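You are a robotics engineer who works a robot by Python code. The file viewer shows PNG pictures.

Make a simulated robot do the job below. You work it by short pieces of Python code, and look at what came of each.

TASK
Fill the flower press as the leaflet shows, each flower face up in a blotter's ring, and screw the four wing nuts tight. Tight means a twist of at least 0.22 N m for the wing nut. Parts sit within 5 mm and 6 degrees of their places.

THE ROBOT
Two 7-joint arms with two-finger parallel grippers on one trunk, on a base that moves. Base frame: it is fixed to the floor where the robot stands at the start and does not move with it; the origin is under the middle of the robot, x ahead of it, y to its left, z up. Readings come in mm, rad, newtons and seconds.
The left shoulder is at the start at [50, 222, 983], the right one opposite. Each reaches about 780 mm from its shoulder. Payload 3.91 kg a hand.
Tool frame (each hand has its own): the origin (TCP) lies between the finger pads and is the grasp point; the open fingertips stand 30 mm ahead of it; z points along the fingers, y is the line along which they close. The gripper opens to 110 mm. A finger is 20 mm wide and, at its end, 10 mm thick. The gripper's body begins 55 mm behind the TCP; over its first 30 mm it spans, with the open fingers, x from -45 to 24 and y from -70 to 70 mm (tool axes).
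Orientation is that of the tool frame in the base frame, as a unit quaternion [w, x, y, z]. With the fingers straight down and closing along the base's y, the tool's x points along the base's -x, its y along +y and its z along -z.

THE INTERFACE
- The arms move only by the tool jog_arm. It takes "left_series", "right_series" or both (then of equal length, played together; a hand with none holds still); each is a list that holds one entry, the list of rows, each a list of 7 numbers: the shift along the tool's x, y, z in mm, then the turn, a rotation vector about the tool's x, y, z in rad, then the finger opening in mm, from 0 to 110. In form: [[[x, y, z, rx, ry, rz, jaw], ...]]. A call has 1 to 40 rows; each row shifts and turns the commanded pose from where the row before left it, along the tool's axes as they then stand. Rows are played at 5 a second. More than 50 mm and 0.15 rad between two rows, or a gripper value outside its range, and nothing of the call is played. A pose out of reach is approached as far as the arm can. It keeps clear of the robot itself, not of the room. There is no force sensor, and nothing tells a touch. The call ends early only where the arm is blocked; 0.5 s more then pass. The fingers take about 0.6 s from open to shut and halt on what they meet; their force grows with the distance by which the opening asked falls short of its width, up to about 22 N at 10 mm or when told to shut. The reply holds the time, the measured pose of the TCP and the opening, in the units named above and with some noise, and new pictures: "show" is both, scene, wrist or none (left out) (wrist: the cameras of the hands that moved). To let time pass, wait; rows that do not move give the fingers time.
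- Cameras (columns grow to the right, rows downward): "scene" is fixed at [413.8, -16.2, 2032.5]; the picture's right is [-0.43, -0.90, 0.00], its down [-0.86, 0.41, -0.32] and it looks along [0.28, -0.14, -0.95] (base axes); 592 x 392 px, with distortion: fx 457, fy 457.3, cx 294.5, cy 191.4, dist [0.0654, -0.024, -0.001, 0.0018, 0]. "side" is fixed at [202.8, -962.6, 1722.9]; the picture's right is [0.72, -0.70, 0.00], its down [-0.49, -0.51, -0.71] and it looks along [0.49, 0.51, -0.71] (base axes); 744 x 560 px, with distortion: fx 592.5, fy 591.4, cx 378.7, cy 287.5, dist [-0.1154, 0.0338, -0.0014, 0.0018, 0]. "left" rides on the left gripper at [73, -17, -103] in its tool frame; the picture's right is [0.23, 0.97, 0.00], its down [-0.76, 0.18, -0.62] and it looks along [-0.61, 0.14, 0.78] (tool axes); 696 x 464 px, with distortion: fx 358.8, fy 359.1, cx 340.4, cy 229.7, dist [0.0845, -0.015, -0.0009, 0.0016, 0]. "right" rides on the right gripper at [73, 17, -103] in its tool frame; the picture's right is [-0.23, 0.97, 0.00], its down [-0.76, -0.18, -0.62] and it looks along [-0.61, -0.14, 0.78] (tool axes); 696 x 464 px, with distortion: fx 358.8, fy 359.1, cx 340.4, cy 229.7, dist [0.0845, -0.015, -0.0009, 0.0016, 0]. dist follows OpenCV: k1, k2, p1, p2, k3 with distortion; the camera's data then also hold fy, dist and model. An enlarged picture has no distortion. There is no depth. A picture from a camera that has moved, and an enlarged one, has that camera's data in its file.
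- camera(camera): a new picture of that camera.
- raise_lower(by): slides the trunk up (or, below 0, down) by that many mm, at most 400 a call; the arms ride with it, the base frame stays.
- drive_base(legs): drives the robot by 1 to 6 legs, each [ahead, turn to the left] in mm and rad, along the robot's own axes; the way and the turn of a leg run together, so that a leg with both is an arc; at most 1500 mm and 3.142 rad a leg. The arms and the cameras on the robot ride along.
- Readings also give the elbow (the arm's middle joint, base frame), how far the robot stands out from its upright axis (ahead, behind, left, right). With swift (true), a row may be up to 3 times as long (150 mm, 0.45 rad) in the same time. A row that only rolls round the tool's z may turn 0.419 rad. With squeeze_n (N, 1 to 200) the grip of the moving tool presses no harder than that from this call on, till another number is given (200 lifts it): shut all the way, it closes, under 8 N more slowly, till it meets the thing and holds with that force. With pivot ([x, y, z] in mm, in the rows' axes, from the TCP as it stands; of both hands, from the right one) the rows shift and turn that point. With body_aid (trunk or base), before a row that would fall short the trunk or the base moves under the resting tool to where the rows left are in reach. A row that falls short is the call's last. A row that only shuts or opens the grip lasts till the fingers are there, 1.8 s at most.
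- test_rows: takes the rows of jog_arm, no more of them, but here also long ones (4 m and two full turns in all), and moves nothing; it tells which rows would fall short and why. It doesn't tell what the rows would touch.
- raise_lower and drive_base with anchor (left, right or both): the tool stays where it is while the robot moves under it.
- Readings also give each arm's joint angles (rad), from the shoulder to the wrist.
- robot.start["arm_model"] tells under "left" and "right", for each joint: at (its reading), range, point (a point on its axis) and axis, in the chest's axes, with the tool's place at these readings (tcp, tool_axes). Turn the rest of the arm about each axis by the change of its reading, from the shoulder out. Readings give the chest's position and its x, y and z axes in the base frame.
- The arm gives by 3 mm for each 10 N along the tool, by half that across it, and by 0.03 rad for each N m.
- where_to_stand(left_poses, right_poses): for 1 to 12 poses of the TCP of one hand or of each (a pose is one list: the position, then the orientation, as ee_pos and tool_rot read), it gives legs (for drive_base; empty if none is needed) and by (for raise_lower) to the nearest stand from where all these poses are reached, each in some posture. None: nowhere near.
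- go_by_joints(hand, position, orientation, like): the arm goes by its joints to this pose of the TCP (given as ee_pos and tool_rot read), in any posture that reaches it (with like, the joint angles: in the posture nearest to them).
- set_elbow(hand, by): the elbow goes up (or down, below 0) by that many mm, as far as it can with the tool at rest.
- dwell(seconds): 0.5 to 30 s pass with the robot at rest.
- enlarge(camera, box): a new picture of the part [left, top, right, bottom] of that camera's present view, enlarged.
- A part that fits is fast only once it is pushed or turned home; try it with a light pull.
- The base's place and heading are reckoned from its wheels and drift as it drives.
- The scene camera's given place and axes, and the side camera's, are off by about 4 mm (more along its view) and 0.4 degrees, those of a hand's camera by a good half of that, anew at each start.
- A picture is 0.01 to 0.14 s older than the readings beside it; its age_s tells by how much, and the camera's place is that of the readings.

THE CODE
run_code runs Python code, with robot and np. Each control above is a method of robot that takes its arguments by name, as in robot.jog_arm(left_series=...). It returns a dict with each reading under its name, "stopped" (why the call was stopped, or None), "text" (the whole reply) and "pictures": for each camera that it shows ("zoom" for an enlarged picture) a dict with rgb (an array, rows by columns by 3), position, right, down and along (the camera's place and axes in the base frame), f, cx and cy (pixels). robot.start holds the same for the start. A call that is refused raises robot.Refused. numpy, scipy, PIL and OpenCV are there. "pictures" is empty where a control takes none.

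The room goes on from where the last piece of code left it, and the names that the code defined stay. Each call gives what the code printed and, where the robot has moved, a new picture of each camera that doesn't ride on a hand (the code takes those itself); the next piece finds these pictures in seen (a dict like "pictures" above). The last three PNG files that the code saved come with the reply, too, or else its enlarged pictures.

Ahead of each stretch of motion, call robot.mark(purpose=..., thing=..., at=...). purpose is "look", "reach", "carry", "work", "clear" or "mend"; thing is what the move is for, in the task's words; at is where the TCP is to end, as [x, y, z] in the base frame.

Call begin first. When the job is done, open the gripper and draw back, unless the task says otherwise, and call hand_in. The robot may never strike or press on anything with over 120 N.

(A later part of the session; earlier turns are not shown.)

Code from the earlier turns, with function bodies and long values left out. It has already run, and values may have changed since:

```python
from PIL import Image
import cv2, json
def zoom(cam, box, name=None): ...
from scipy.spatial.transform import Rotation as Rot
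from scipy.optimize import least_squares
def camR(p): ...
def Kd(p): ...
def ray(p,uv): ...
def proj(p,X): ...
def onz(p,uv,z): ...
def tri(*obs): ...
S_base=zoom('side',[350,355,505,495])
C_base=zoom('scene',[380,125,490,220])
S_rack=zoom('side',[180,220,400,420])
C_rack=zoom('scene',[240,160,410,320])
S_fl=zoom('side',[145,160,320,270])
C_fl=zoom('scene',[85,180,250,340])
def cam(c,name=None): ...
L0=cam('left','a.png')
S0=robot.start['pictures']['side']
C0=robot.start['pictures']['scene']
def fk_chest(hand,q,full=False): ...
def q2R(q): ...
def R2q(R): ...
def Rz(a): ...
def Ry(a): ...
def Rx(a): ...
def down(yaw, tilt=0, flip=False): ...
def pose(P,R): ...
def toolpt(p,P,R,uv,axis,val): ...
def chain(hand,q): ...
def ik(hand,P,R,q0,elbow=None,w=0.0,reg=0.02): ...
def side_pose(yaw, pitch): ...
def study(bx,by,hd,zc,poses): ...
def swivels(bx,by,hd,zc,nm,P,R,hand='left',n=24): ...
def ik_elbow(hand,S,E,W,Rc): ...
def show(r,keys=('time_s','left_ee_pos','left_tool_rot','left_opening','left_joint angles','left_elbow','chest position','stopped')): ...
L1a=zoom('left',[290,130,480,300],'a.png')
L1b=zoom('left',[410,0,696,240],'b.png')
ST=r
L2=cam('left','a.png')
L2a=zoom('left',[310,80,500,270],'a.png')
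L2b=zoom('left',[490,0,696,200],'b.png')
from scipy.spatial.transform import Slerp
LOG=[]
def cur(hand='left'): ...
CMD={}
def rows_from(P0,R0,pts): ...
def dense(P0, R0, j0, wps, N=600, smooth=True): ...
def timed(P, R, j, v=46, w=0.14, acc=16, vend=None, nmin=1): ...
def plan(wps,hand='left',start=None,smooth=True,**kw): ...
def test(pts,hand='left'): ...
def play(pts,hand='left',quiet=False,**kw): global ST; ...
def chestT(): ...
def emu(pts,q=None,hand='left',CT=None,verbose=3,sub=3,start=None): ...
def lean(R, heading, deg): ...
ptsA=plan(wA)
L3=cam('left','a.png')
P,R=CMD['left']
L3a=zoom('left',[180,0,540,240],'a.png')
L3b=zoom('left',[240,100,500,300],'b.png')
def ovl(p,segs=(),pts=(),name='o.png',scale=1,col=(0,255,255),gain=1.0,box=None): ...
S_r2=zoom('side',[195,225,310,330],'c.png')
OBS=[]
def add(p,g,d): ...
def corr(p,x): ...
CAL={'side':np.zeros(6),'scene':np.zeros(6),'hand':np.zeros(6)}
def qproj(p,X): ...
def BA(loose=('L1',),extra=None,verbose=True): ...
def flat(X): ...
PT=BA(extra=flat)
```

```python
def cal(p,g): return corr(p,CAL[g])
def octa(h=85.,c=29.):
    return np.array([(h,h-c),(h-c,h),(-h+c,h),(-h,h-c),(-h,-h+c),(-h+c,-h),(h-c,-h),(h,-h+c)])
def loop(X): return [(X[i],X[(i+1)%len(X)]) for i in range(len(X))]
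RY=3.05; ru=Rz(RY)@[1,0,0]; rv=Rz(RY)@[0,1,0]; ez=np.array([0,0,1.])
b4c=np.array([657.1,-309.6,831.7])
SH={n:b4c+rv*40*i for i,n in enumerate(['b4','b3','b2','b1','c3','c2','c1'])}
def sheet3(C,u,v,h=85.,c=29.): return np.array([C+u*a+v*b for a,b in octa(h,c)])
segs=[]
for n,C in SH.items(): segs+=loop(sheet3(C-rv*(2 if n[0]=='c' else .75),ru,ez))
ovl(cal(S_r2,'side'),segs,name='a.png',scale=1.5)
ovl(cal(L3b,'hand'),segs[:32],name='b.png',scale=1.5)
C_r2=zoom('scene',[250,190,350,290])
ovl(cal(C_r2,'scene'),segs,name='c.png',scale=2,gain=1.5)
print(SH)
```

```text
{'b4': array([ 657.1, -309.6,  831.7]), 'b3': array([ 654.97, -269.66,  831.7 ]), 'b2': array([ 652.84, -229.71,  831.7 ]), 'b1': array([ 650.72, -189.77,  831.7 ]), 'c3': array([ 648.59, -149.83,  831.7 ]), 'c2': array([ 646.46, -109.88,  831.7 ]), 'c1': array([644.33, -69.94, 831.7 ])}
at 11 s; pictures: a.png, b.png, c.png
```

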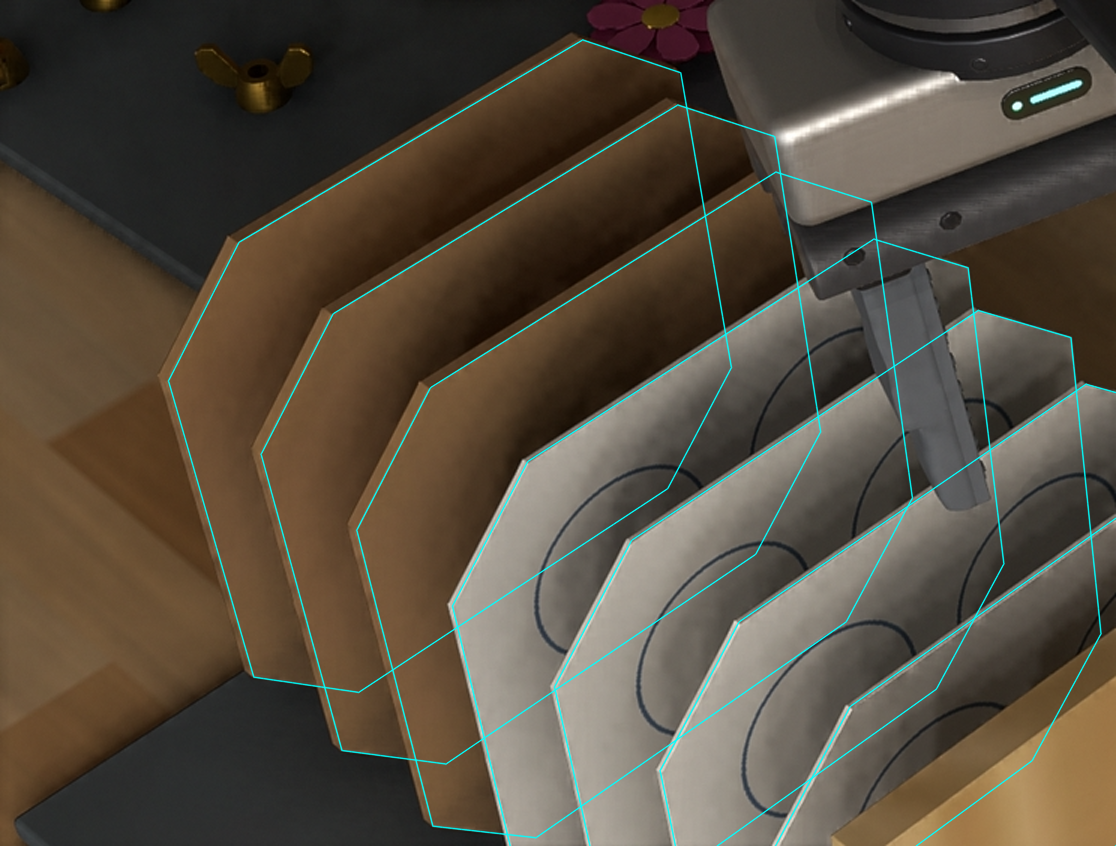

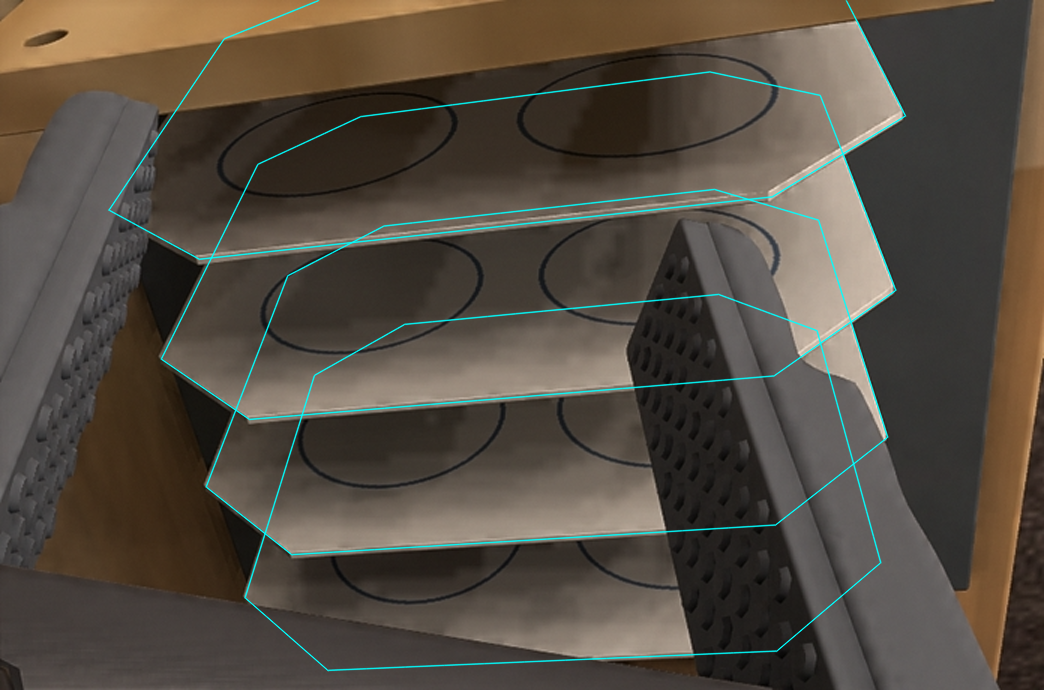

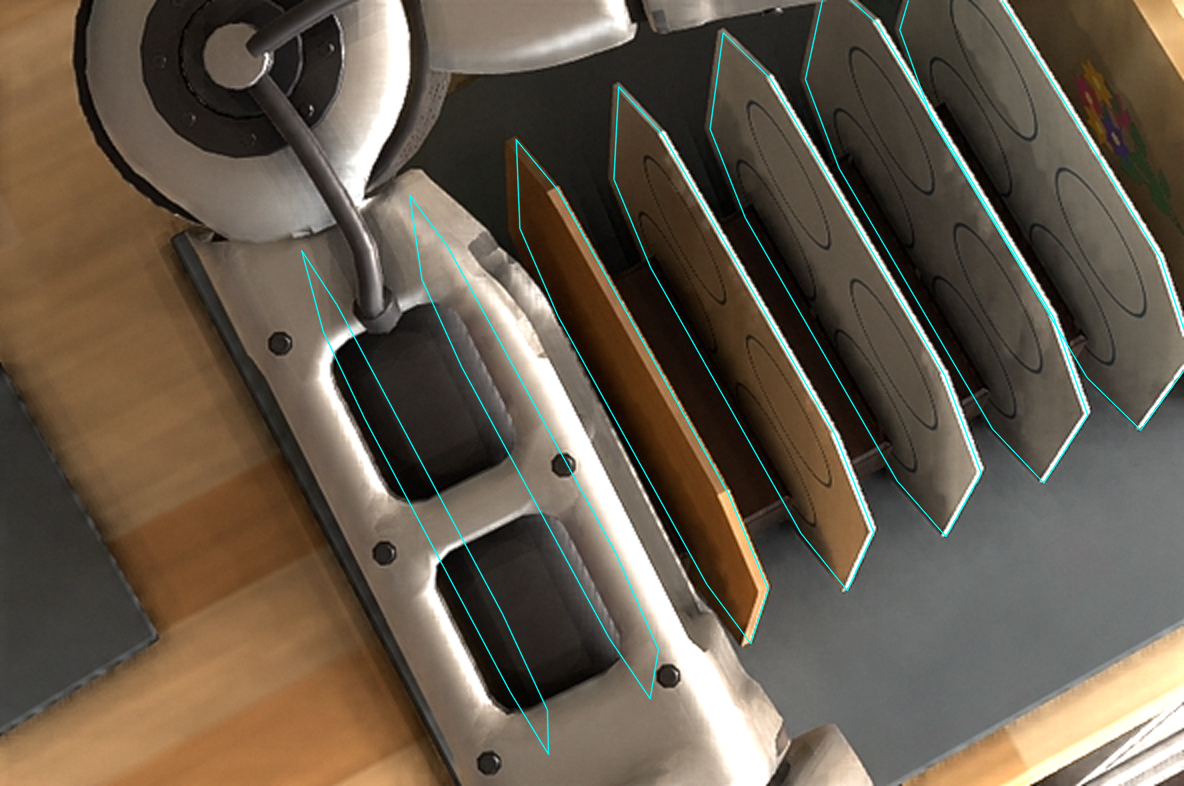

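```python
Rg=down(RY,0,True)
def gpos(n,d=20): return SH[n]+ez*(85-d+30)
pts=plan([((675,-230,995),lean(down(310,0,True),0,9)),(gpos('c3')+ez*40,Rg,24)])
r=test(pts)
if not r['left hand would fall short']:
    play(pts); L4=cam('left','a.png'); L4a=zoom('left',[220,40,460,290],'b.png')
    segs=[]
    for n,C in SH.items():
        t=2 if n[0]=='c' else .75
        segs+=loop(sheet3(C-rv*t,ru,ez))[:3]+loop(sheet3(C+rv*t,ru,ez))[:3]
    ovl(cal(L4a,'hand'),segs,name='b.png',scale=1.5)
```

```text
17 rows: every row is in reach
Traceback (most recent call last):
  File "code25", line 6, in <module>
    if not r['left hand would fall short']:
           ~^^^^^^^^^^^^^^^^^^^^^^^^^^^^^^
KeyError: 'left hand would fall short'
at 11 s; pictures: scene, side
```

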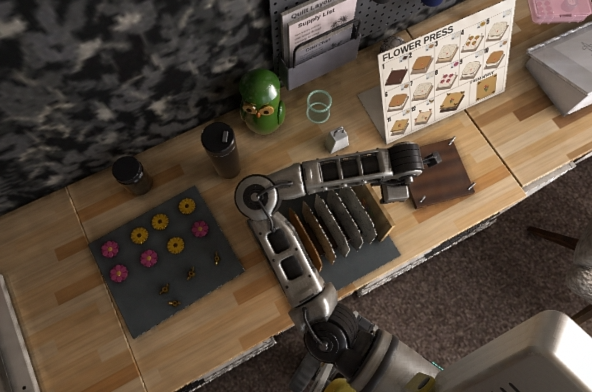

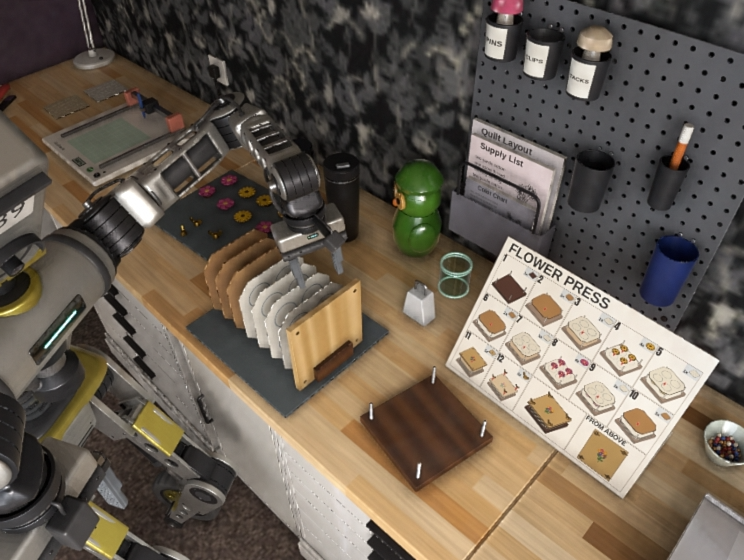

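```python
def ok(r): return not any('fall short' in k for k in r.keys())
S0c=cal(S0,'side'); C0c=cal(C0,'scene'); OB={}
for nm,s,c in [('lfTL',(508,237),(378,53)),('lfTR',(718,361),(517,-1)),('lfBL',(445,365),(386,143)),('lfBR',(625,497),(504,93)),('thermos',(341,163),(219,137)),('owl',(418,170),(258,85)),('jar',(299,147),(127,170)),('bell',(420,283),(339,128)),('glass',(456,263),(319,100))]:
    OB[nm],e=tri((S0c,s),(C0c,c)); print(nm,OB[nm].round(),np.round(e[0],1))
PC=np.array([684.7,-596.3,757.6]); PY=-9.79; ZT=739.7
def pf(u,v,z=0): return PC+Rz(PY)@np.array([u,v,z],float)
def place_pose(h,th,d=20,half=85,du=0,dv=0):
    # mid-plane of far edge at height h over the base's top
    R=side_pose(PY,th); far=pf(half+du,dv,h)
    return far-R[:,2]*(2*half-d+30),R
def boxdist(X,C,R,h):
    q=np.abs((X-C)@R)-h; return np.linalg.norm(np.maximum(q,0),axis=1)+np.minimum(q.max(1),0)
def handpts(jaw=20):
    g=[(x,y,z) for x in(-45,-10,24) for y in(-55,0,55) for z in(-55,-85,-120)]
    g+=[(x,y,z) for x in(60,95) for y in(-40,5) for z in(-90,-125)]+[(-72,y,z) for y in(-25,25) for z in (-90,-140)]
    g+=[(x,s*(jaw/2+t),z) for x in(-10,10) for s in(-1,1) for t,z in((0,30),(10,30),(16,0),(16,-55))]
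    g+=[(45*np.cos(a),45*np.sin(a),z) for a in np.arange(0,6.28,.785) for z in(-160,-190,-225)]
    return np.array(g,float)
def sheetpts(d=20,half=85):
    O=octa(half,29 if half==85 else 0.1); E=np.vstack([np.linspace(O[i],O[(i+1)%8],6) for i in range(8)]+[O*.5,[[0,0]]])
    return np.array([(a,0,b+half+30-d) for a,b in E])
INRACK=['c1','c2','c3','b1','b2','b3','b4','lid']
LIDC=(PT['lTNR']+PT['lTFL'])/2-ez*90
def clear(pts,held=None,skip=(),every=1,show=True):
    best={}
    n=np.cross(OB['lfBR']-OB['lfBL'],OB['lfTL']-OB['lfBL']); n/=np.linalg.norm(n); a=OB['lfBR']-OB['lfBL']; a/=np.linalg.norm(a)
    for i,(P,R,j) in enumerate(pts):
        for part,T in (('hand',handpts(j)),('held',held)):
            if T is None: continue
            X=P+T@R.T; D={}
            for s in INRACK:
                if s in skip: continue
                D[s]=boxdist(X,LIDC if s=='lid' else SH[s],Rz(RY),[90,6,90] if s=='lid' else [85,2,85]).min()
            D['leaflet']=boxdist(X,(OB['lfBR']+OB['lfTL'])/2,np.array([a,np.cross(n,a),n]).T,[165,120,2]).min()
            for k,r_ in (('thermos',40),('owl',60),('jar',38),('bell',35),('glass',36)):
                dr=np.linalg.norm(X[:,:2]-OB[k][:2],axis=1)-r_; dz=X[:,2]-OB[k][2]-8; D[k]=np.hypot(np.maximum(dr,0),np.maximum(dz,0)).min()
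            D['table']=(X[:,2]-ZT)[X[:,0]>480].min() if (X[:,0]>480).any() else 999
            for k,v in D.items():
                if v<best.get((part,k),(1e9,))[0]: best[(part,k)]=(round(float(v),1),i+1)
    if show: print({k:v for k,v in best.items() if v[0]<45})
    return best
def slerp(Ra,Rb,t): return Slerp([0,1],Rot.from_matrix([Ra,Rb]))(t).as_matrix()
def carry_wps(n,Pp,Rp,d=20):
    G=gpos(n,d)
    return [(G+ez*50,Rg),(G+np.array([15,0,150]),lean(Rg,RY,12)),(np.array([690,min(G[1]-100,-330),1090]),slerp(Rg,Rp,0.45)),(np.array([620,-520,1000]),slerp(Rg,Rp,0.88)),(Pp+ez*70,Rp)]
Pp,Rp=place_pose(4,18)
p1=plan([((675,-230,995),lean(down(310,0,True),0,9)),(gpos('c3')+ez*40,Rg,24)])
p2=plan([(gpos('c3'),Rg)],start=p1[-1])
p3=plan(carry_wps('c3',Pp,Rp),start=p2[-1]); p4=plan([(Pp,Rp)],start=p3[-1])
clear(p3+p4,sheetpts(),skip=('c3',))
r=test(p1+p2+p3+p4); o=emu(p1+p2+p3+p4,verbose=3)
```

```text
lfTL [ 982. -518. 1005.] 3.4
lfTR [ 974. -936. 1004.] 2.9
lfBL [ 833. -517.  743.] 2.4
lfBR [ 832. -938.  741.] 5.0
thermos [965. -53. 958.] 0.5
owl [1060. -206.  965.] 2.5
jar [1033.  208.  858.] 1.4
bell [ 899. -379.  842.] 4.0
glass [1020. -376.  818.] 0.9
{('hand', 'c2'): (16.0, 1), ('hand', 'b1'): (16.0, 1), ('hand', 'table'): (42.2, 25), ('held', 'c2'): (32.0, 5), ('held', 'b1'): (-0.4, 8), ('held', 'b2'): (6.1, 9), ('held', 'b3'): (18.9, 11), ('held', 'b4'): (30.0, 13), ('held', 'lid'): (17.2, 14), ('held', 'table'): (21.9, 25)}
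45 rows: left hand would fall short: row 18, 19, 20, 21, 22, 23 (row 18: joint 2, 6 at its end (1 is at the shoulder); short by 75.0 mm and 0.279 rad; another posture of the arm reaches the last pose; with body_aid the robot looks for a place from which the rows are in reach)
1 [ 652. -344. 1028.] [ 2.19  1.14 -1.89  1.98 -1.35  1.69 -0.02] [ 699.  -60. 1175.] 0.0
4 [ 666. -301. 1016.] [ 2.23  1.3  -1.92  2.09 -1.41  1.74  0.28] [ 697.  -17. 1152.] 0.0
7 [ 674. -256. 1003.] [ 2.26  1.47 -1.93  2.2  -1.48  1.81  0.63] [ 687.   24. 1123.] 0.0
10 [ 674. -216.  990.] [ 2.27  1.63 -1.92  2.28 -1.51  1.88  0.96] [ 673.   57. 1094.] 0.0
13 [ 666. -181.  978.] [ 2.27  1.78 -1.9   2.33 -1.49  1.95  1.28] [ 652.   86. 1065.] 0.0
16 [ 651. -153.  968.] [ 2.27  1.92 -1.87  2.38 -1.46  1.99  1.57] [ 629.  109. 1039.] 0.0
19 [ 649. -150.  938.] [ 2.22  1.99 -1.94  2.41 -1.56  1.92  1.57] [ 615.  120. 1030.] 0.0
22 [ 649. -150.  973.] [ 2.21  1.92 -1.79  2.39 -1.43  1.99  1.62] [ 627.  112. 1044.] 0.0
25 [ 667. -153. 1079.] [ 1.05  1.86 -0.42  2.3  -1.26  1.99  1.57] [ 633.  106. 1152.] 0.0
28 [ 683. -236. 1088.] [-0.01  2.12  0.37  2.16 -1.31  1.76  1.35] [ 639.   20. 1259.] 0.0
31 [ 689. -342. 1089.] [-0.43  2.51  0.57  1.93 -1.35  1.62  1.13] [ 616. -106. 1316.] 0.0
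34 [ 660. -434. 1060.] [-1.    2.55  1.12  1.84 -1.83  1.96  1.01] [ 654. -203. 1229.] 6.3
37 [ 621. -517. 1002.] [-1.    2.55  0.99  2.   -2.11  1.76  0.8 ] [ 655. -203. 1227.] 79.6
40 [ 602. -576.  902.] [-1.    2.55  0.79  2.06 -2.33  1.49  0.75] [ 657. -203. 1223.] 145.5
43 [ 600. -582.  852.] [-1.    2.55  0.7   2.08 -2.38  1.4   0.79] [ 658. -202. 1222.] 169.4
45 [ 600. -582.  817.] [-1.    2.55  0.64  2.08 -2.4   1.34  0.83] [ 659. -202. 1221.] 185.8
at 11 s; pictures: scene, side
```

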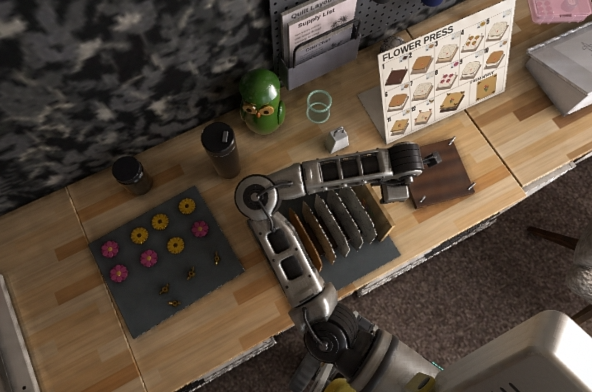

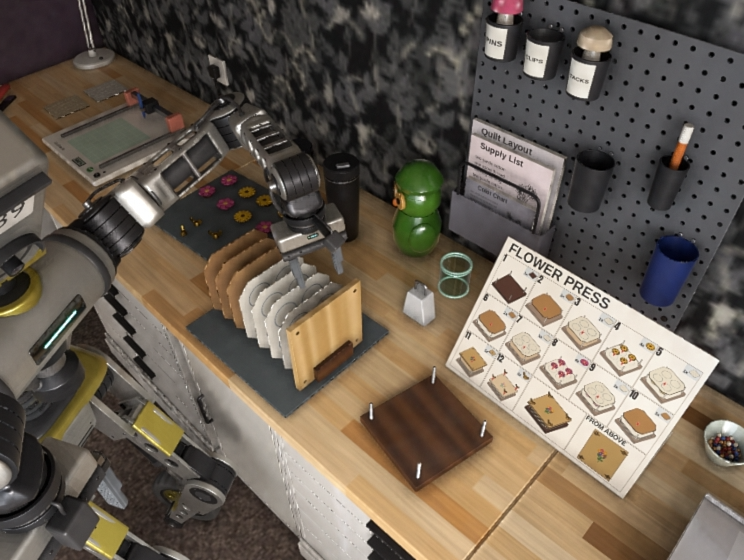

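```python
print('block',tri((cal(S_rack,'side'),(551,344)),(cal(L3a,'hand'),(235,80))),tri((cal(S_rack,'side'),(443,412)),(cal(L3a,'hand'),(458,68))),tri((cal(S_rack,'side'),(455,450)),(cal(L3a,'hand'),(455,28))))
def viaW(W,R): return (np.array(W,float)+190*R[:,2],R)
def carry_swing(n,Pp,Rp,d=20):
    G=gpos(n,d); W=G+190*ez; R55=lean(Rg,RY,55)
    return [(G+ez*45,Rg),viaW(W+ez*52,lean(Rg,RY,25)),viaW(W+ez*55-ru*8-rv*6,R55),viaW((615,-290,1165),slerp(R55,Rp,0.35)),viaW((490,-470,1070),slerp(R55,Rp,0.88)),(Pp+ez*70,Rp)]
p3=plan(carry_swing('c3',Pp,Rp),start=p2[-1]); p4=plan([(Pp,Rp)],start=p3[-1])
clear(p3+p4,sheetpts(),skip=('c3',))
r=test(p1+p2+p3+p4); o=emu(p1+p2+p3+p4,verbose=3)
```

```text
block (array([ 710.72, -364.77,  781.82]), [0.26630394765388715, 0.26630394765381893]) (array([ 610.62, -360.27,  786.09]), [0.3499922648742415, 0.3499922648740335]) (array([ 609.88, -371.05,  751.9 ]), [0.09854224325625169, 0.09854224325623143])
{('hand', 'c2'): (16.0, 1), ('hand', 'b1'): (16.0, 1), ('hand', 'table'): (42.2, 29), ('held', 'c2'): (37.5, 4), ('held', 'b1'): (37.0, 6), ('held', 'thermos'): (44.9, 8), ('held', 'table'): (21.9, 29)}
49 rows: every row is in reach
1 [ 652. -344. 1028.] [ 2.19  1.14 -1.89  1.98 -1.35  1.69 -0.02] [ 699.  -60. 1175.] 0.0
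4 [ 666. -301. 1016.] [ 2.23  1.3  -1.92  2.09 -1.41  1.74  0.28] [ 697.  -17. 1152.] 0.0
7 [ 674. -256. 1003.] [ 2.26  1.47 -1.93  2.2  -1.48  1.81  0.63] [ 687.   24. 1123.] 0.0
10 [ 674. -216.  990.] [ 2.27  1.63 -1.92  2.28 -1.51  1.88  0.96] [ 673.   57. 1094.] 0.0
13 [ 666. -181.  978.] [ 2.27  1.78 -1.9   2.33 -1.49  1.95  1.28] [ 652.   86. 1065.] 0.0
16 [ 651. -153.  968.] [ 2.27  1.92 -1.87  2.38 -1.46  1.99  1.57] [ 629.  109. 1039.] 0.0
19 [ 649. -150.  938.] [ 2.22  1.99 -1.94  2.41 -1.56  1.92  1.57] [ 615.  120. 1030.] 0.0
22 [ 649. -150.  972.] [ 2.21  1.93 -1.8   2.39 -1.44  1.98  1.61] [ 626.  113. 1044.] 0.0
25 [ 723. -146.  994.] [ 2.17  1.91 -1.74  2.38 -1.84  1.97  1.44] [ 628.  113. 1050.] 0.0
28 [ 787. -147. 1048.] [ 2.14  1.87 -1.68  2.36 -2.24  1.9   1.3 ] [ 634.  108. 1059.] 0.0
31 [ 794. -187. 1073.] [ 2.06  1.71 -1.71  2.37 -2.44  1.91  1.18] [ 660.   77. 1085.] 0.0
34 [ 781. -298. 1078.] [ 1.99  1.28 -1.79  2.2  -2.47  1.98  1.07] [ 702.  -31. 1136.] 0.0
37 [ 735. -395. 1056.] [ 1.95  0.9  -1.92  2.05 -2.45  2.01  0.94] [ 698. -140. 1166.] 0.0
40 [ 672. -486. 1012.] [ 1.85  0.52 -2.    1.84 -2.42  1.98  0.76] [ 657. -245. 1165.] 0.0
43 [ 617. -561.  924.] [ 1.64  0.18 -2.06  1.47 -2.45  1.88  0.69] [ 593. -325. 1111.] 0.0
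46 [ 600. -582.  875.] [ 1.53  0.07 -2.11  1.29 -2.48  1.82  0.68] [ 563. -344. 1077.] 0.0
49 [ 600. -582.  817.] [ 1.4   0.01 -2.15  1.14 -2.53  1.75  0.72] [ 547. -347. 1037.] 0.0
at 11 s; pictures: scene, side
```

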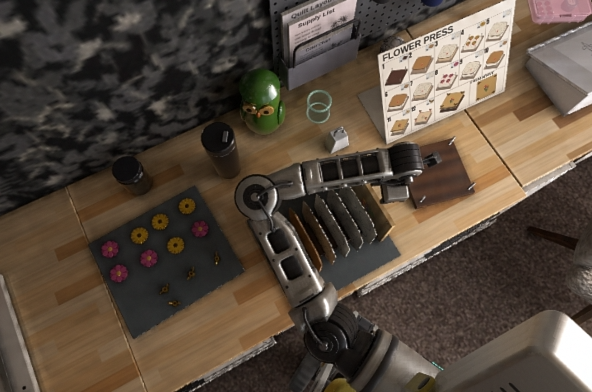

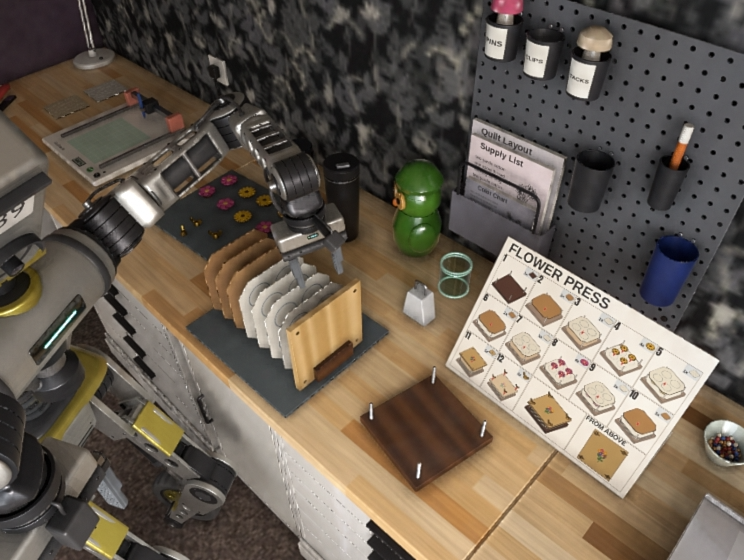

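```python
def carry_swing(n,Pp,Rp,d=20):
    G=gpos(n,d); W=G+190*ez; R55=lean(Rg,RY,55)
    return [(G+ez*57,Rg),viaW(W+ez*60,lean(Rg,RY,25)),viaW(W+ez*60-ru*8-rv*6,R55),viaW((615,-290,1168),slerp(R55,Rp,0.33)),viaW((490,-470,1070),slerp(R55,Rp,0.88)),(Pp+ez*70,Rp)]
play(p1); L4=cam('left','a.png'); L4a=zoom('left',[220,40,460,290])
def racksegs():
    segs=[]
    for n,C in SH.items():
        if n not in INRACK: continue
        t=2 if n[0]=='c' else .75
        segs+=loop(sheet3(C-rv*t,ru,ez))[:3]+loop(sheet3(C+rv*t,ru,ez))[:3]
    return segs
ovl(cal(L4a,'hand'),racksegs(),name='b.png',scale=1.5)
```

```text
t=15.0 P [ 650.1 -149.4  968.4] dP [1.51 0.43 1.7 ] dR [ 0.   -0.11  0.16] jaw 24.3 q [ 2.02  1.92 -1.66  2.39 -1.43  1.91  1.6 ] elb [ 625.  121. 1062.] chest z 1098.5
at 15 s; pictures: scene, side, a.png, b.png
```

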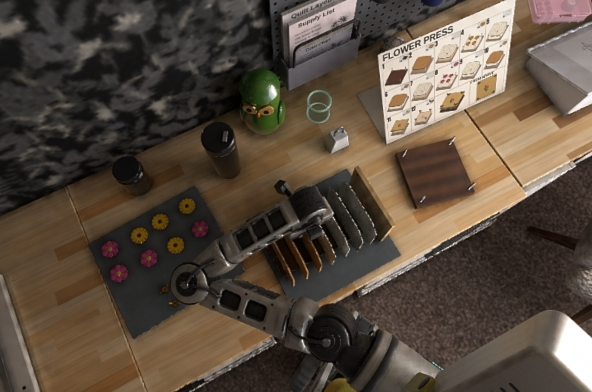

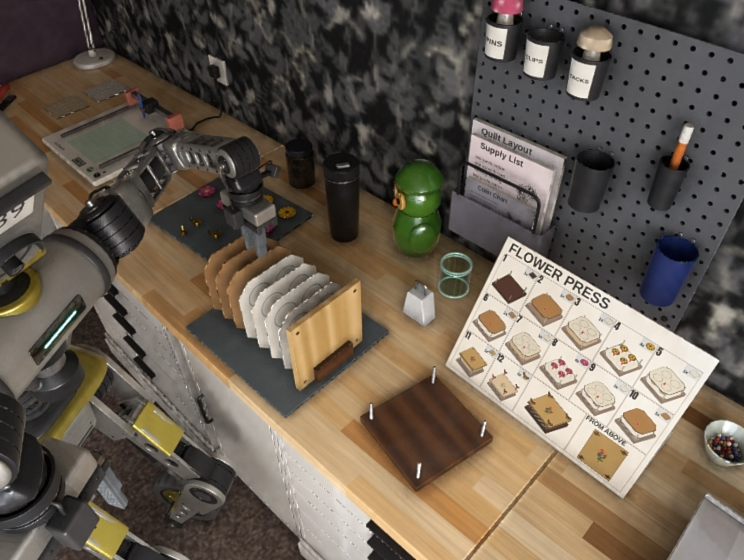

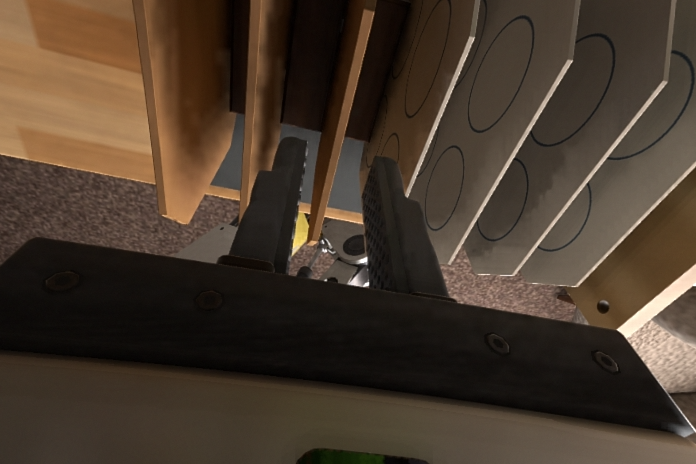

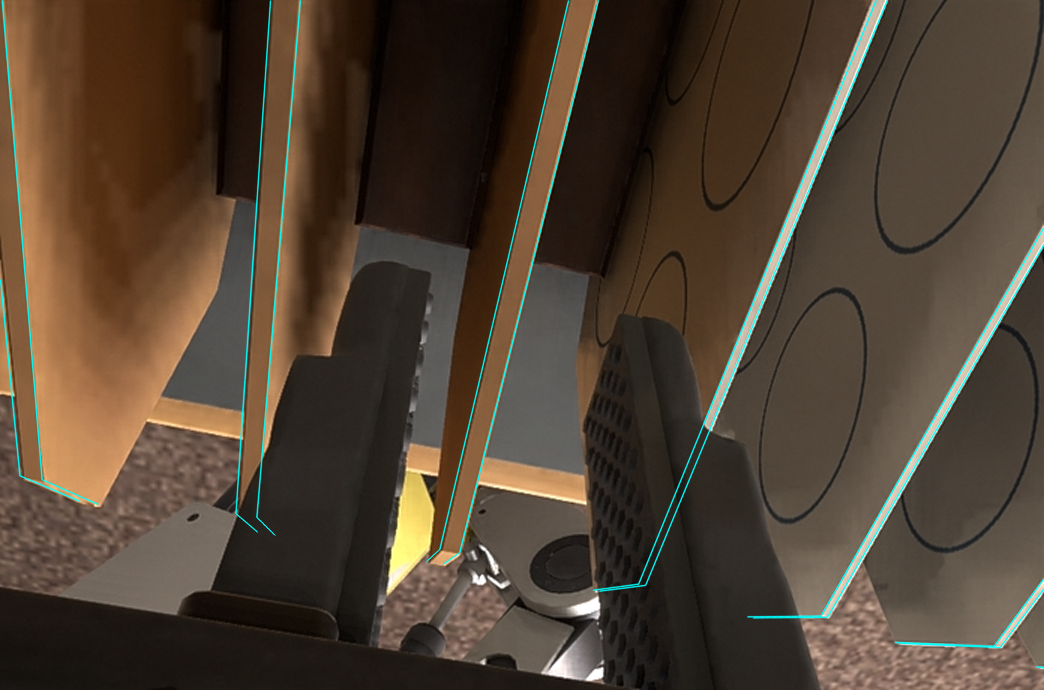

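```python
def ortho(M): U,_,Vt=np.linalg.svd(M); return U@Vt
MNT=[]; CHS=[]
def fk_pose(r,hand='left'):
    c=np.mean([x[0] for x in CHS[-8:]],axis=0); c[2]=np.mean([x[0][2] for x in CHS[-8:] if abs(x[0][2]-r['chest position'][2])<2.5]); Rb=ortho(np.mean([x[1] for x in CHS[-8:]],axis=0))
    p,R=fk_chest(hand,np.array(r[hand+'_joint angles'])); return Rb@p+c, ortho(Rb@R)
for _,_,r in LOG: CHS.append((np.array(r['chest position'],float),np.array(r['chest axes'],float).T))
def addm(p,P,R): MNT.append((R.T@(p['position']-P),camR(p)@R))
addm(L0,np.array(robot.start['left_ee_pos']),q2R(robot.start['left_tool_rot']))
addm(L2,np.array([463.1,-513.9,1125.0]),q2R([0.001,0.498,0.867,-0.001]))
for p,(_,_,r) in ((L3,LOG[0]),(L4,LOG[1])): addm(p,np.array(r['left_ee_pos']),q2R(r['left_tool_rot']))
for m in MNT: print(m[0],m[1].round(4).tolist())
for _,_,r in LOG:
    P,R=fk_pose(r); print(P-r['left_ee_pos'],np.degrees(Rot.from_matrix(R@q2R(r['left_tool_rot']).T).as_rotvec()),r['chest position'])
```

```text
[  72.8   -15.9  -102.23] [[0.2284, 0.9736, 0.0031], [-0.7592, 0.1803, -0.6253], [-0.6094, 0.1404, 0.7804]]
[  72.62  -15.9  -103.09] [[0.2244, 0.9745, -0.0006], [-0.7623, 0.175, -0.623], [-0.607, 0.1403, 0.7822]]
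[  72.23  -18.31 -101.75] [[0.2288, 0.9734, -0.0015], [-0.7608, 0.1778, -0.6241], [-0.6072, 0.1439, 0.7814]]
[  72.7   -15.86 -101.56] [[0.2246, 0.9744, 0.0013], [-0.761, 0.1763, -0.6243], [-0.6086, 0.1392, 0.7812]]
[ 0.37 -0.32 -0.13] [0.02 0.05 0.09] [194.8, -156.0, 1098.5]
[-1.16 -1.35 -0.11] [ 0.06 -0.02 -0.28] [194.7, -156.0, 1098.5]
at 15 s; pictures: none, as the robot has not moved
```

```python
def mount():
    return np.mean([m[0] for m in MNT],axis=0), ortho(np.mean([m[1] for m in MNT],axis=0))
def est(p=None):
    CHS.append((np.array(ST['chest position'],float),np.array(ST['chest axes'],float).T))
    if p is None: p=cam('left')
    P1,R1=cur(); P2,R2=fk_pose(ST); addm(p,(P1+P2)/2,slerp(R1,R2,.5)); t,M=mount()
    R3=ortho(camR(p).T@M); P3=p['position']-R3@t
    return (P1+P2+P3)/3, Rot.from_matrix([R1,R2,R3]).mean().as_matrix()
def sync(a=0.7,p=None):
    P,R=est(p); P0,R0=CMD['left']; d=P-P0; dr=np.degrees(Rot.from_matrix(R@R0.T).as_rotvec())
    CMD['left']=(P0+a*d,slerp(R0,R,a)); print('sync',d,dr)
def hp(p,pose=None):
    # hand picture, placed by the kept tool pose and the calibrated mount
    P,R=pose if pose else CMD['left']; t,M=mount(); q=dict(p); q['position']=P+R@t; q['right'],q['down'],q['along']=M@R.T
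    return corr(q,CAL['hand'])
def grip(j,n=1,hand='left',**kw):
    return play([(*CMD[hand],j)]*n,hand=hand,**kw)
sync(0.9,L4)
play(plan([(gpos('c3'),Rg)])); r=grip(0,2)
L5=cam('left','a.png'); L5a=zoom('left',[260,0,460,290])
ovl(hp(L5a),racksegs(),name='b.png',scale=1.5,gain=1.4)
```

```text
sync [ 1.1  -0.18  1.5 ] [ 0.04 -0.12  0.03]
t=16.0 P [ 648.2 -149.5  927.7] dP [-0.39  0.33  1.  ] dR [ 0.12 -0.11  0.04] jaw 24.3 q [ 1.87  1.96 -1.72  2.42 -1.55  1.74  1.57] elb [ 614.  130. 1071.] chest z 1098.9
t=16.8 P [ 648.3 -149.4  927.8] dP [-0.29  0.43  1.1 ] dR [ 0.12 -0.11  0.04] jaw 2.9 q [ 1.87  1.96 -1.72  2.42 -1.55  1.74  1.57] elb [ 614.  130. 1071.] chest z 1098.9
at 17 s; pictures: scene, side, a.png, b.png
```

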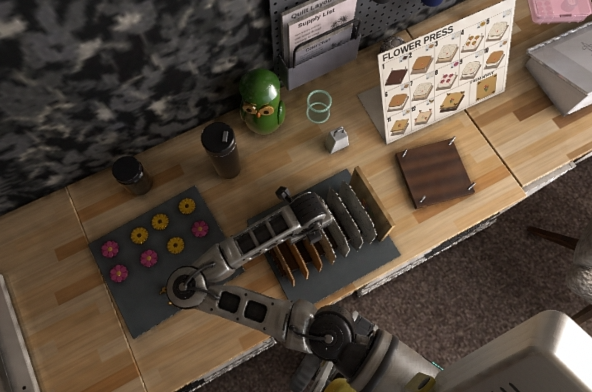

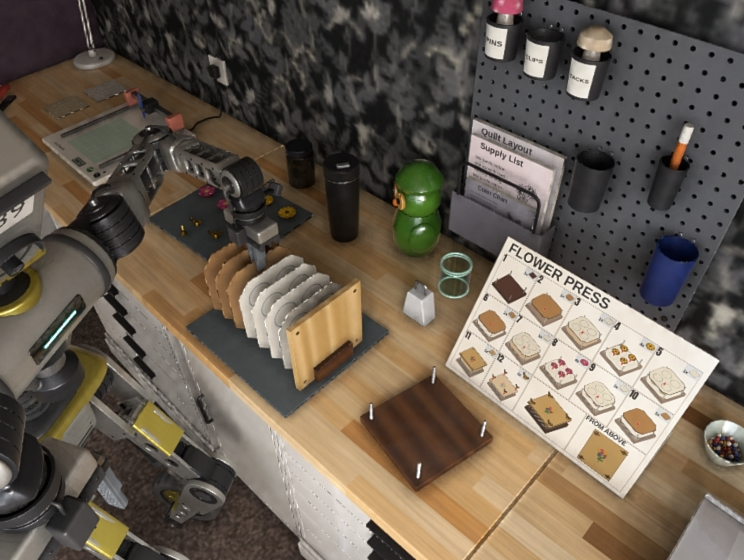

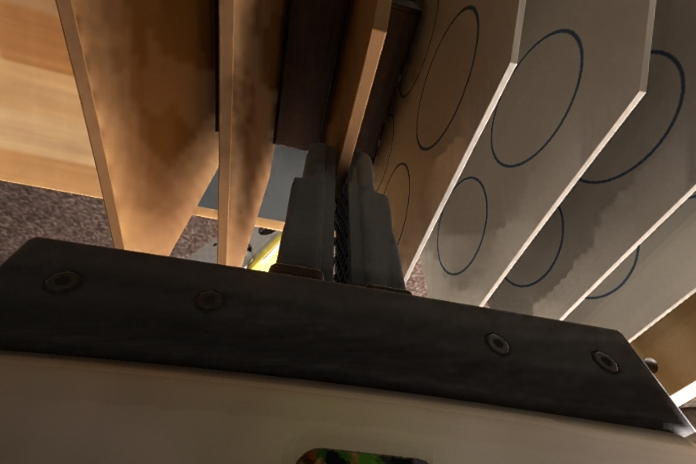

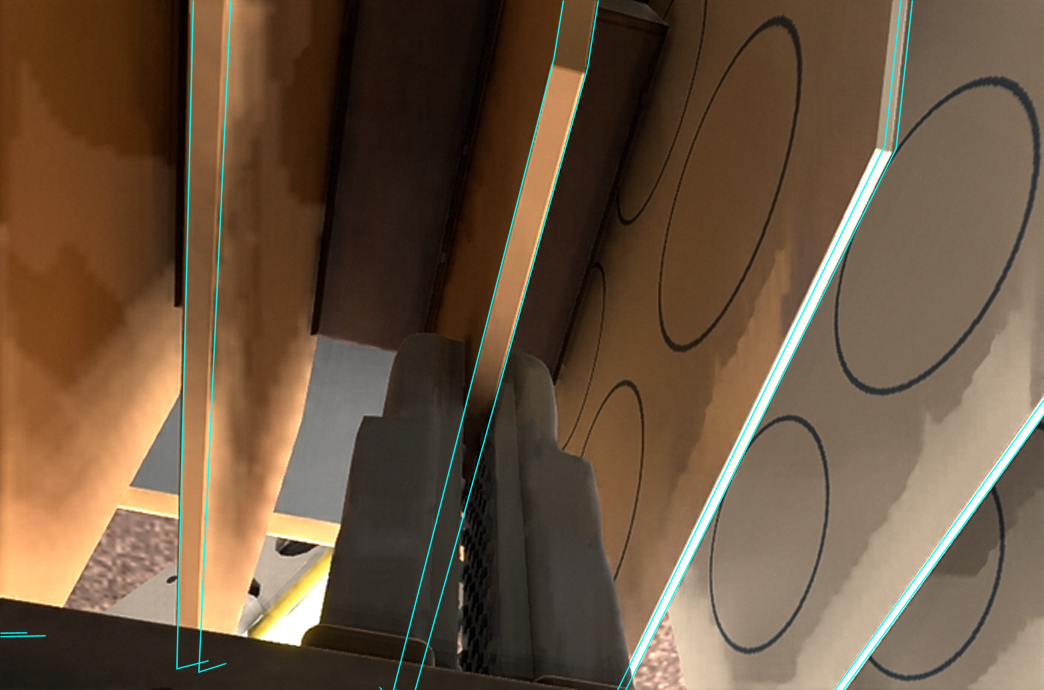

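```python
robot.mark(purpose='carry',thing='first cardboard',at=[float(v) for v in Pp])
INRACK.remove('c3')
w=carry_swing('c3',Pp,Rp)
pa=plan(w[:3]); pb=plan(w[3:],start=pa[-1]); pc=plan([(Pp,Rp)],start=pb[-1])
clear(pa+pb+pc,sheetpts())
r=test(pa+pb+pc)
def heldsegs(pose=None,d=20,half=85,t=2,c=29):
    P,R=pose if pose else CMD['left']; C=P+R[:,2]*(half+30-d)
    return loop(sheet3(C-R[:,1]*t,R[:,0],R[:,2],half,c))+loop(sheet3(C+R[:,1]*t,R[:,0],R[:,2],half,c))
if ok(r):
    play(pa); L6a=zoom('left',[260,0,460,290])
    ovl(hp(L6a),heldsegs(),name='b.png',scale=1.5,gain=1.2)
```

```text
{('hand', 'c2'): (28.0, 1), ('hand', 'b1'): (28.0, 1), ('hand', 'table'): (42.2, 32), ('held', 'c2'): (37.5, 5), ('held', 'b1'): (36.7, 7), ('held', 'table'): (21.0, 1)}
32 rows: every row is in reach
t=19.5 P [ 797.6 -147.4 1067.6] dP [ 1.26  0.56 -0.12] dR [ 0.05  0.23 -0.18] jaw 2.9 q [ 1.57  1.89 -1.23  2.39 -2.29  1.75  1.41] elb [ 623.  120. 1106.] chest z 1100.5
at 19 s; pictures: scene, side, b.png
```

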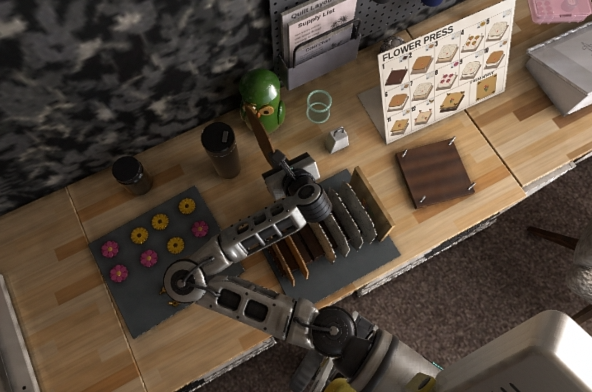

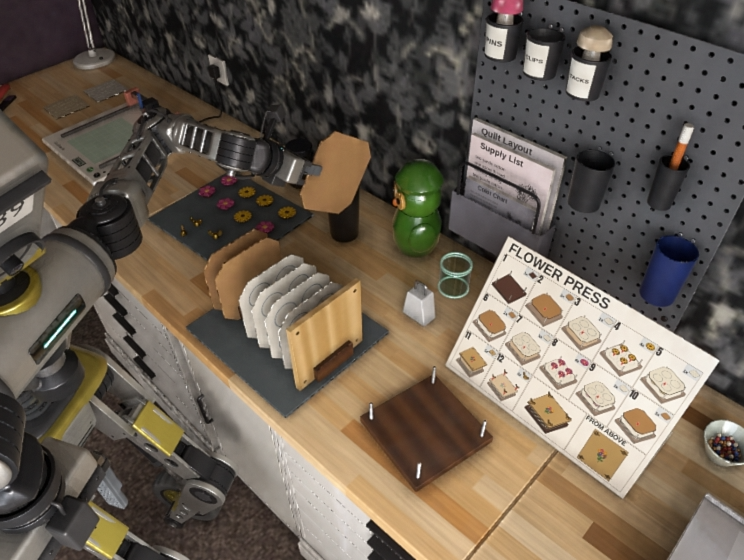

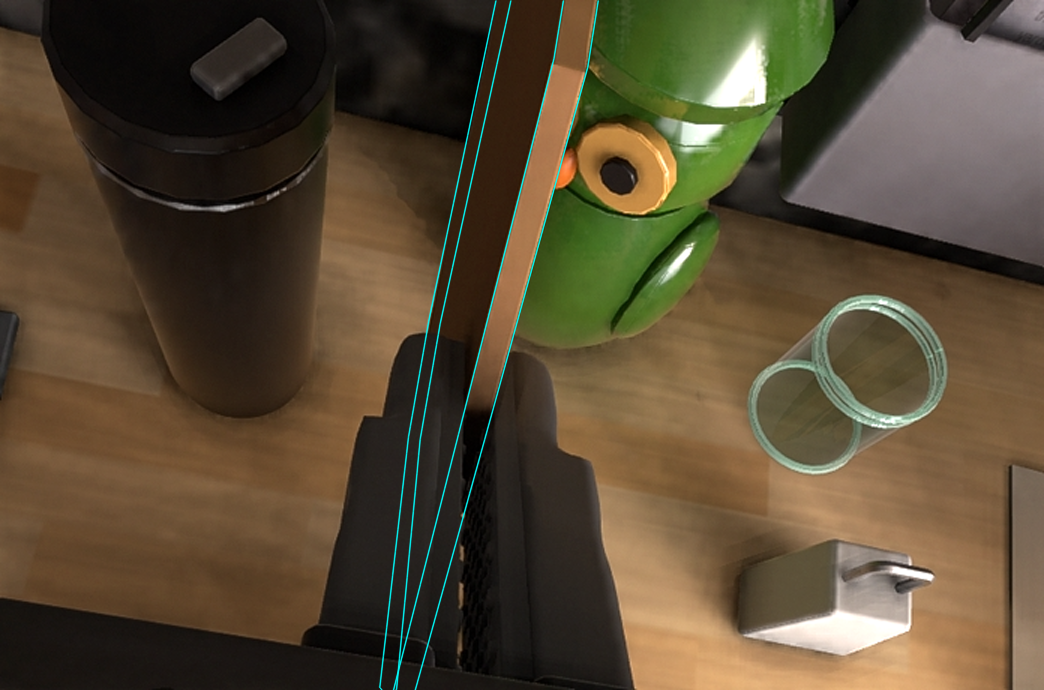

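```python
def presssegs(zt=50):
    s=[]
    for a in(-74,74):
        for b in(-74,74): s.append((pf(a,b,0),pf(a,b,zt)))
    return s+loop([pf(a,b) for a,b in((90,90),(-90,90),(-90,-90),(90,-90))])
r=test(pb+pc)
if ok(r):
    play(pb); L7=cam('left'); sync(0.8,L7)
    ovl(hp(L7),heldsegs()+presssegs(),name='a.png',scale=1.5)
    S7=zoom('side',[320,310,505,495]); ovl(cal(S7,'side'),heldsegs()+presssegs(),name='b.png',scale=1.5)
    C7=zoom('scene',[380,125,500,230]); ovl(cal(C7,'scene'),heldsegs()+presssegs(),name='c.png',scale=2)
```

```text
21 rows: every row is in reach
t=23.3 P [ 598.6 -582.1  888.6] dP [-1.16 -0.46  1.38] dR [-0.4  -0.24 -0.31] jaw 2.9 q [ 1.63  0.02 -2.23  1.32 -2.34  1.76  0.75] elb [ 552. -346. 1104.] chest z 1100.3
sync [-1.75 -0.65  0.27] [-0.36 -0.13 -0.3 ]
at 23 s; pictures: scene, side, a.png, b.png, c.png
```

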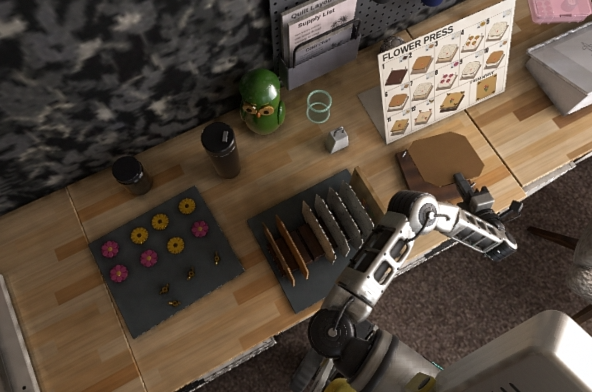

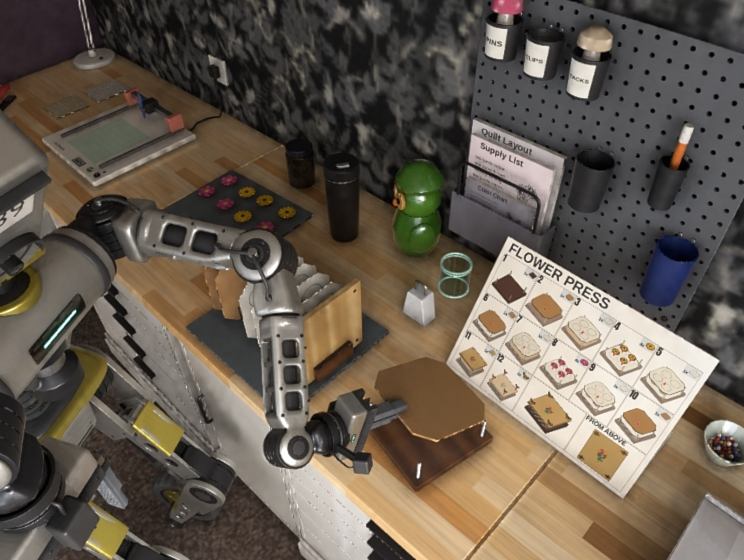

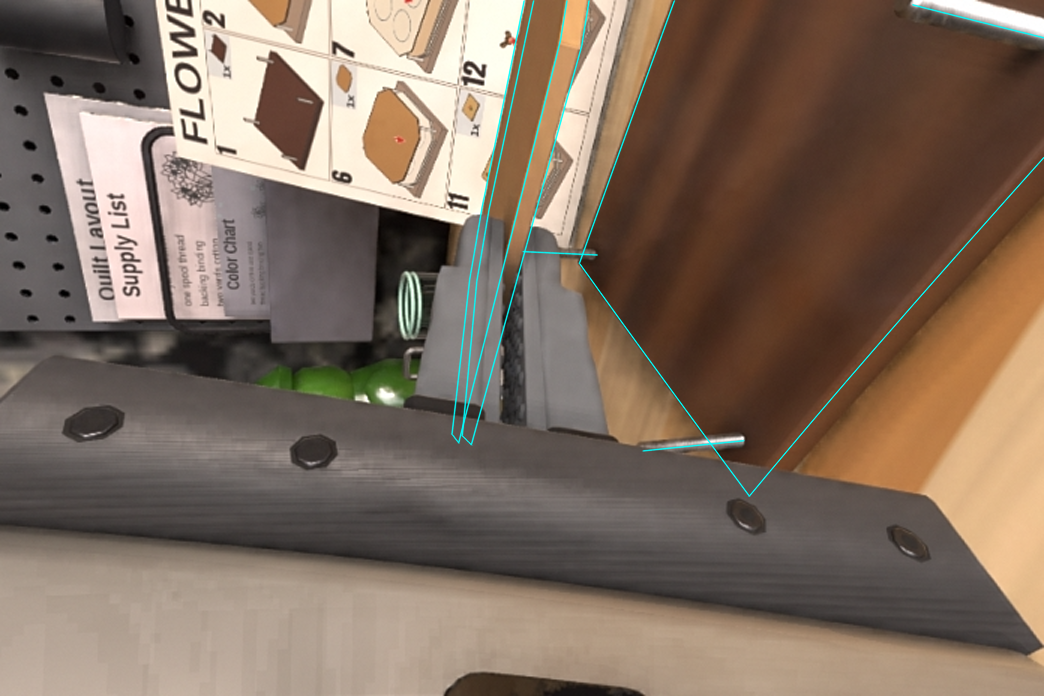

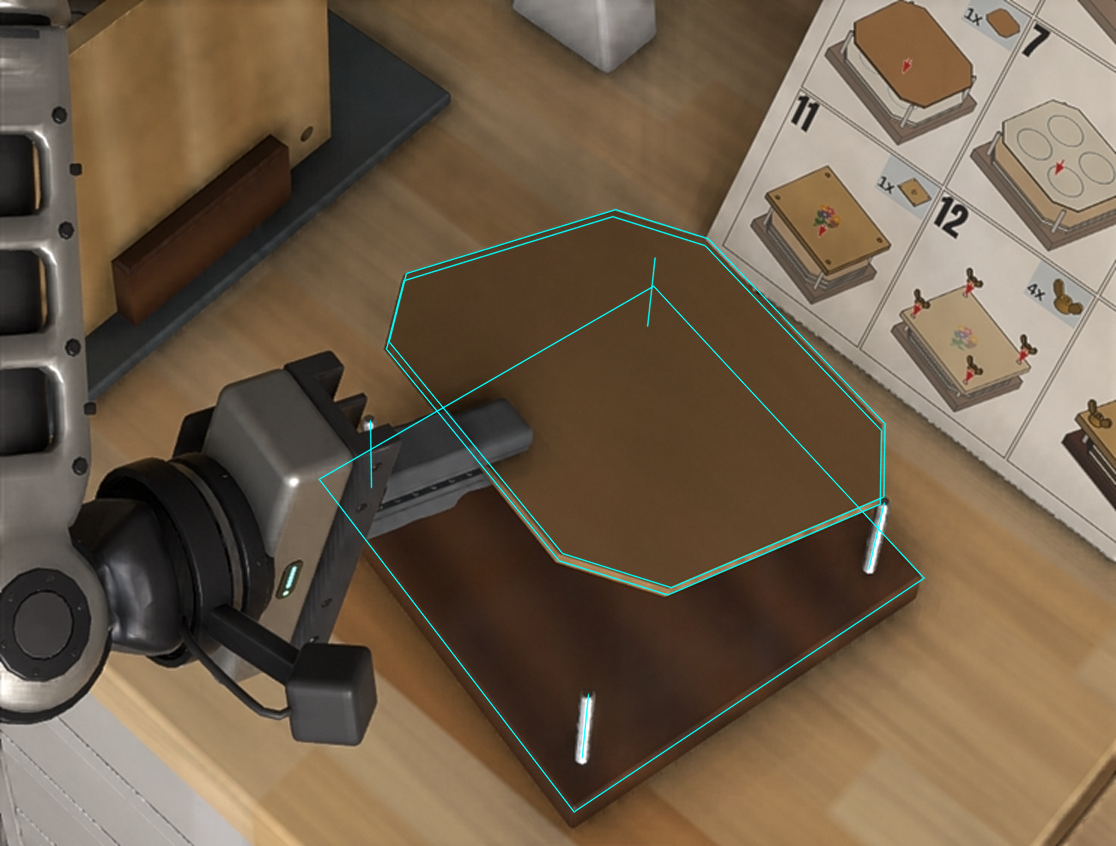

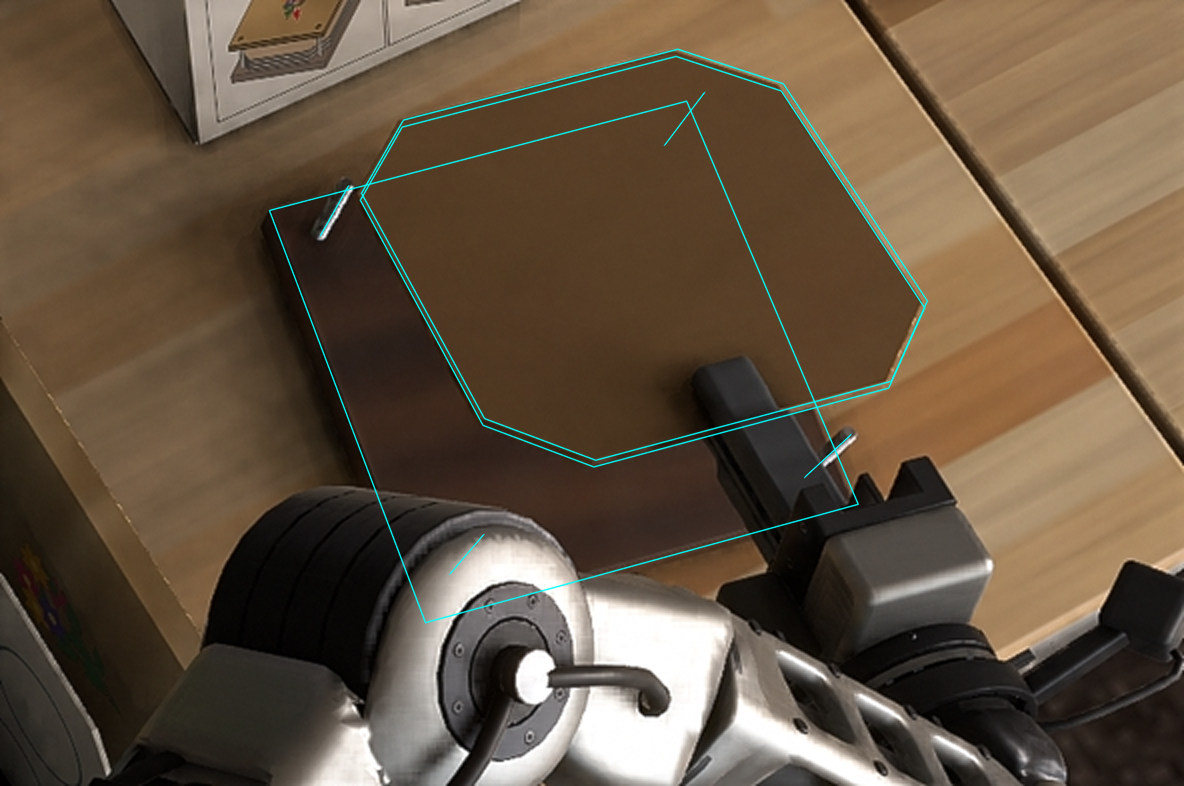

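```python
Pp,Rp=place_pose(4,18,du=0.5)
play(plan([(Pp+ez*45,Rp),(Pp,Rp)],v=25,acc=10)); L8=cam('left'); P,R=est(L8); print(P-Pp,np.degrees(Rot.from_matrix(R@Rp.T).as_rotvec()))
ovl(hp(L8),heldsegs()+presssegs(),name='a.png',scale=1.5)
S8=zoom('side',[330,345,505,495]); ovl(cal(S8,'side'),heldsegs()+presssegs(),name='b.png',scale=1.5)
C8=zoom('scene',[380,125,500,230]); ovl(cal(C8,'scene'),heldsegs()+presssegs(),name='c.png',scale=2)
```

```text
t=24.8 P [ 600.5 -580.8  817.5] dP [0.24 0.93 0.28] dR [ 0.15 -0.18  0.18] jaw 2.9 q [ 1.46 -0.04 -2.29  1.14 -2.39  1.69  0.79] elb [ 536. -356. 1054.] chest z 1100.4
[ 0.63  1.07 -0.07] [ 0.13 -0.17  0.08]
at 25 s; pictures: scene, side, a.png, b.png, c.png
```

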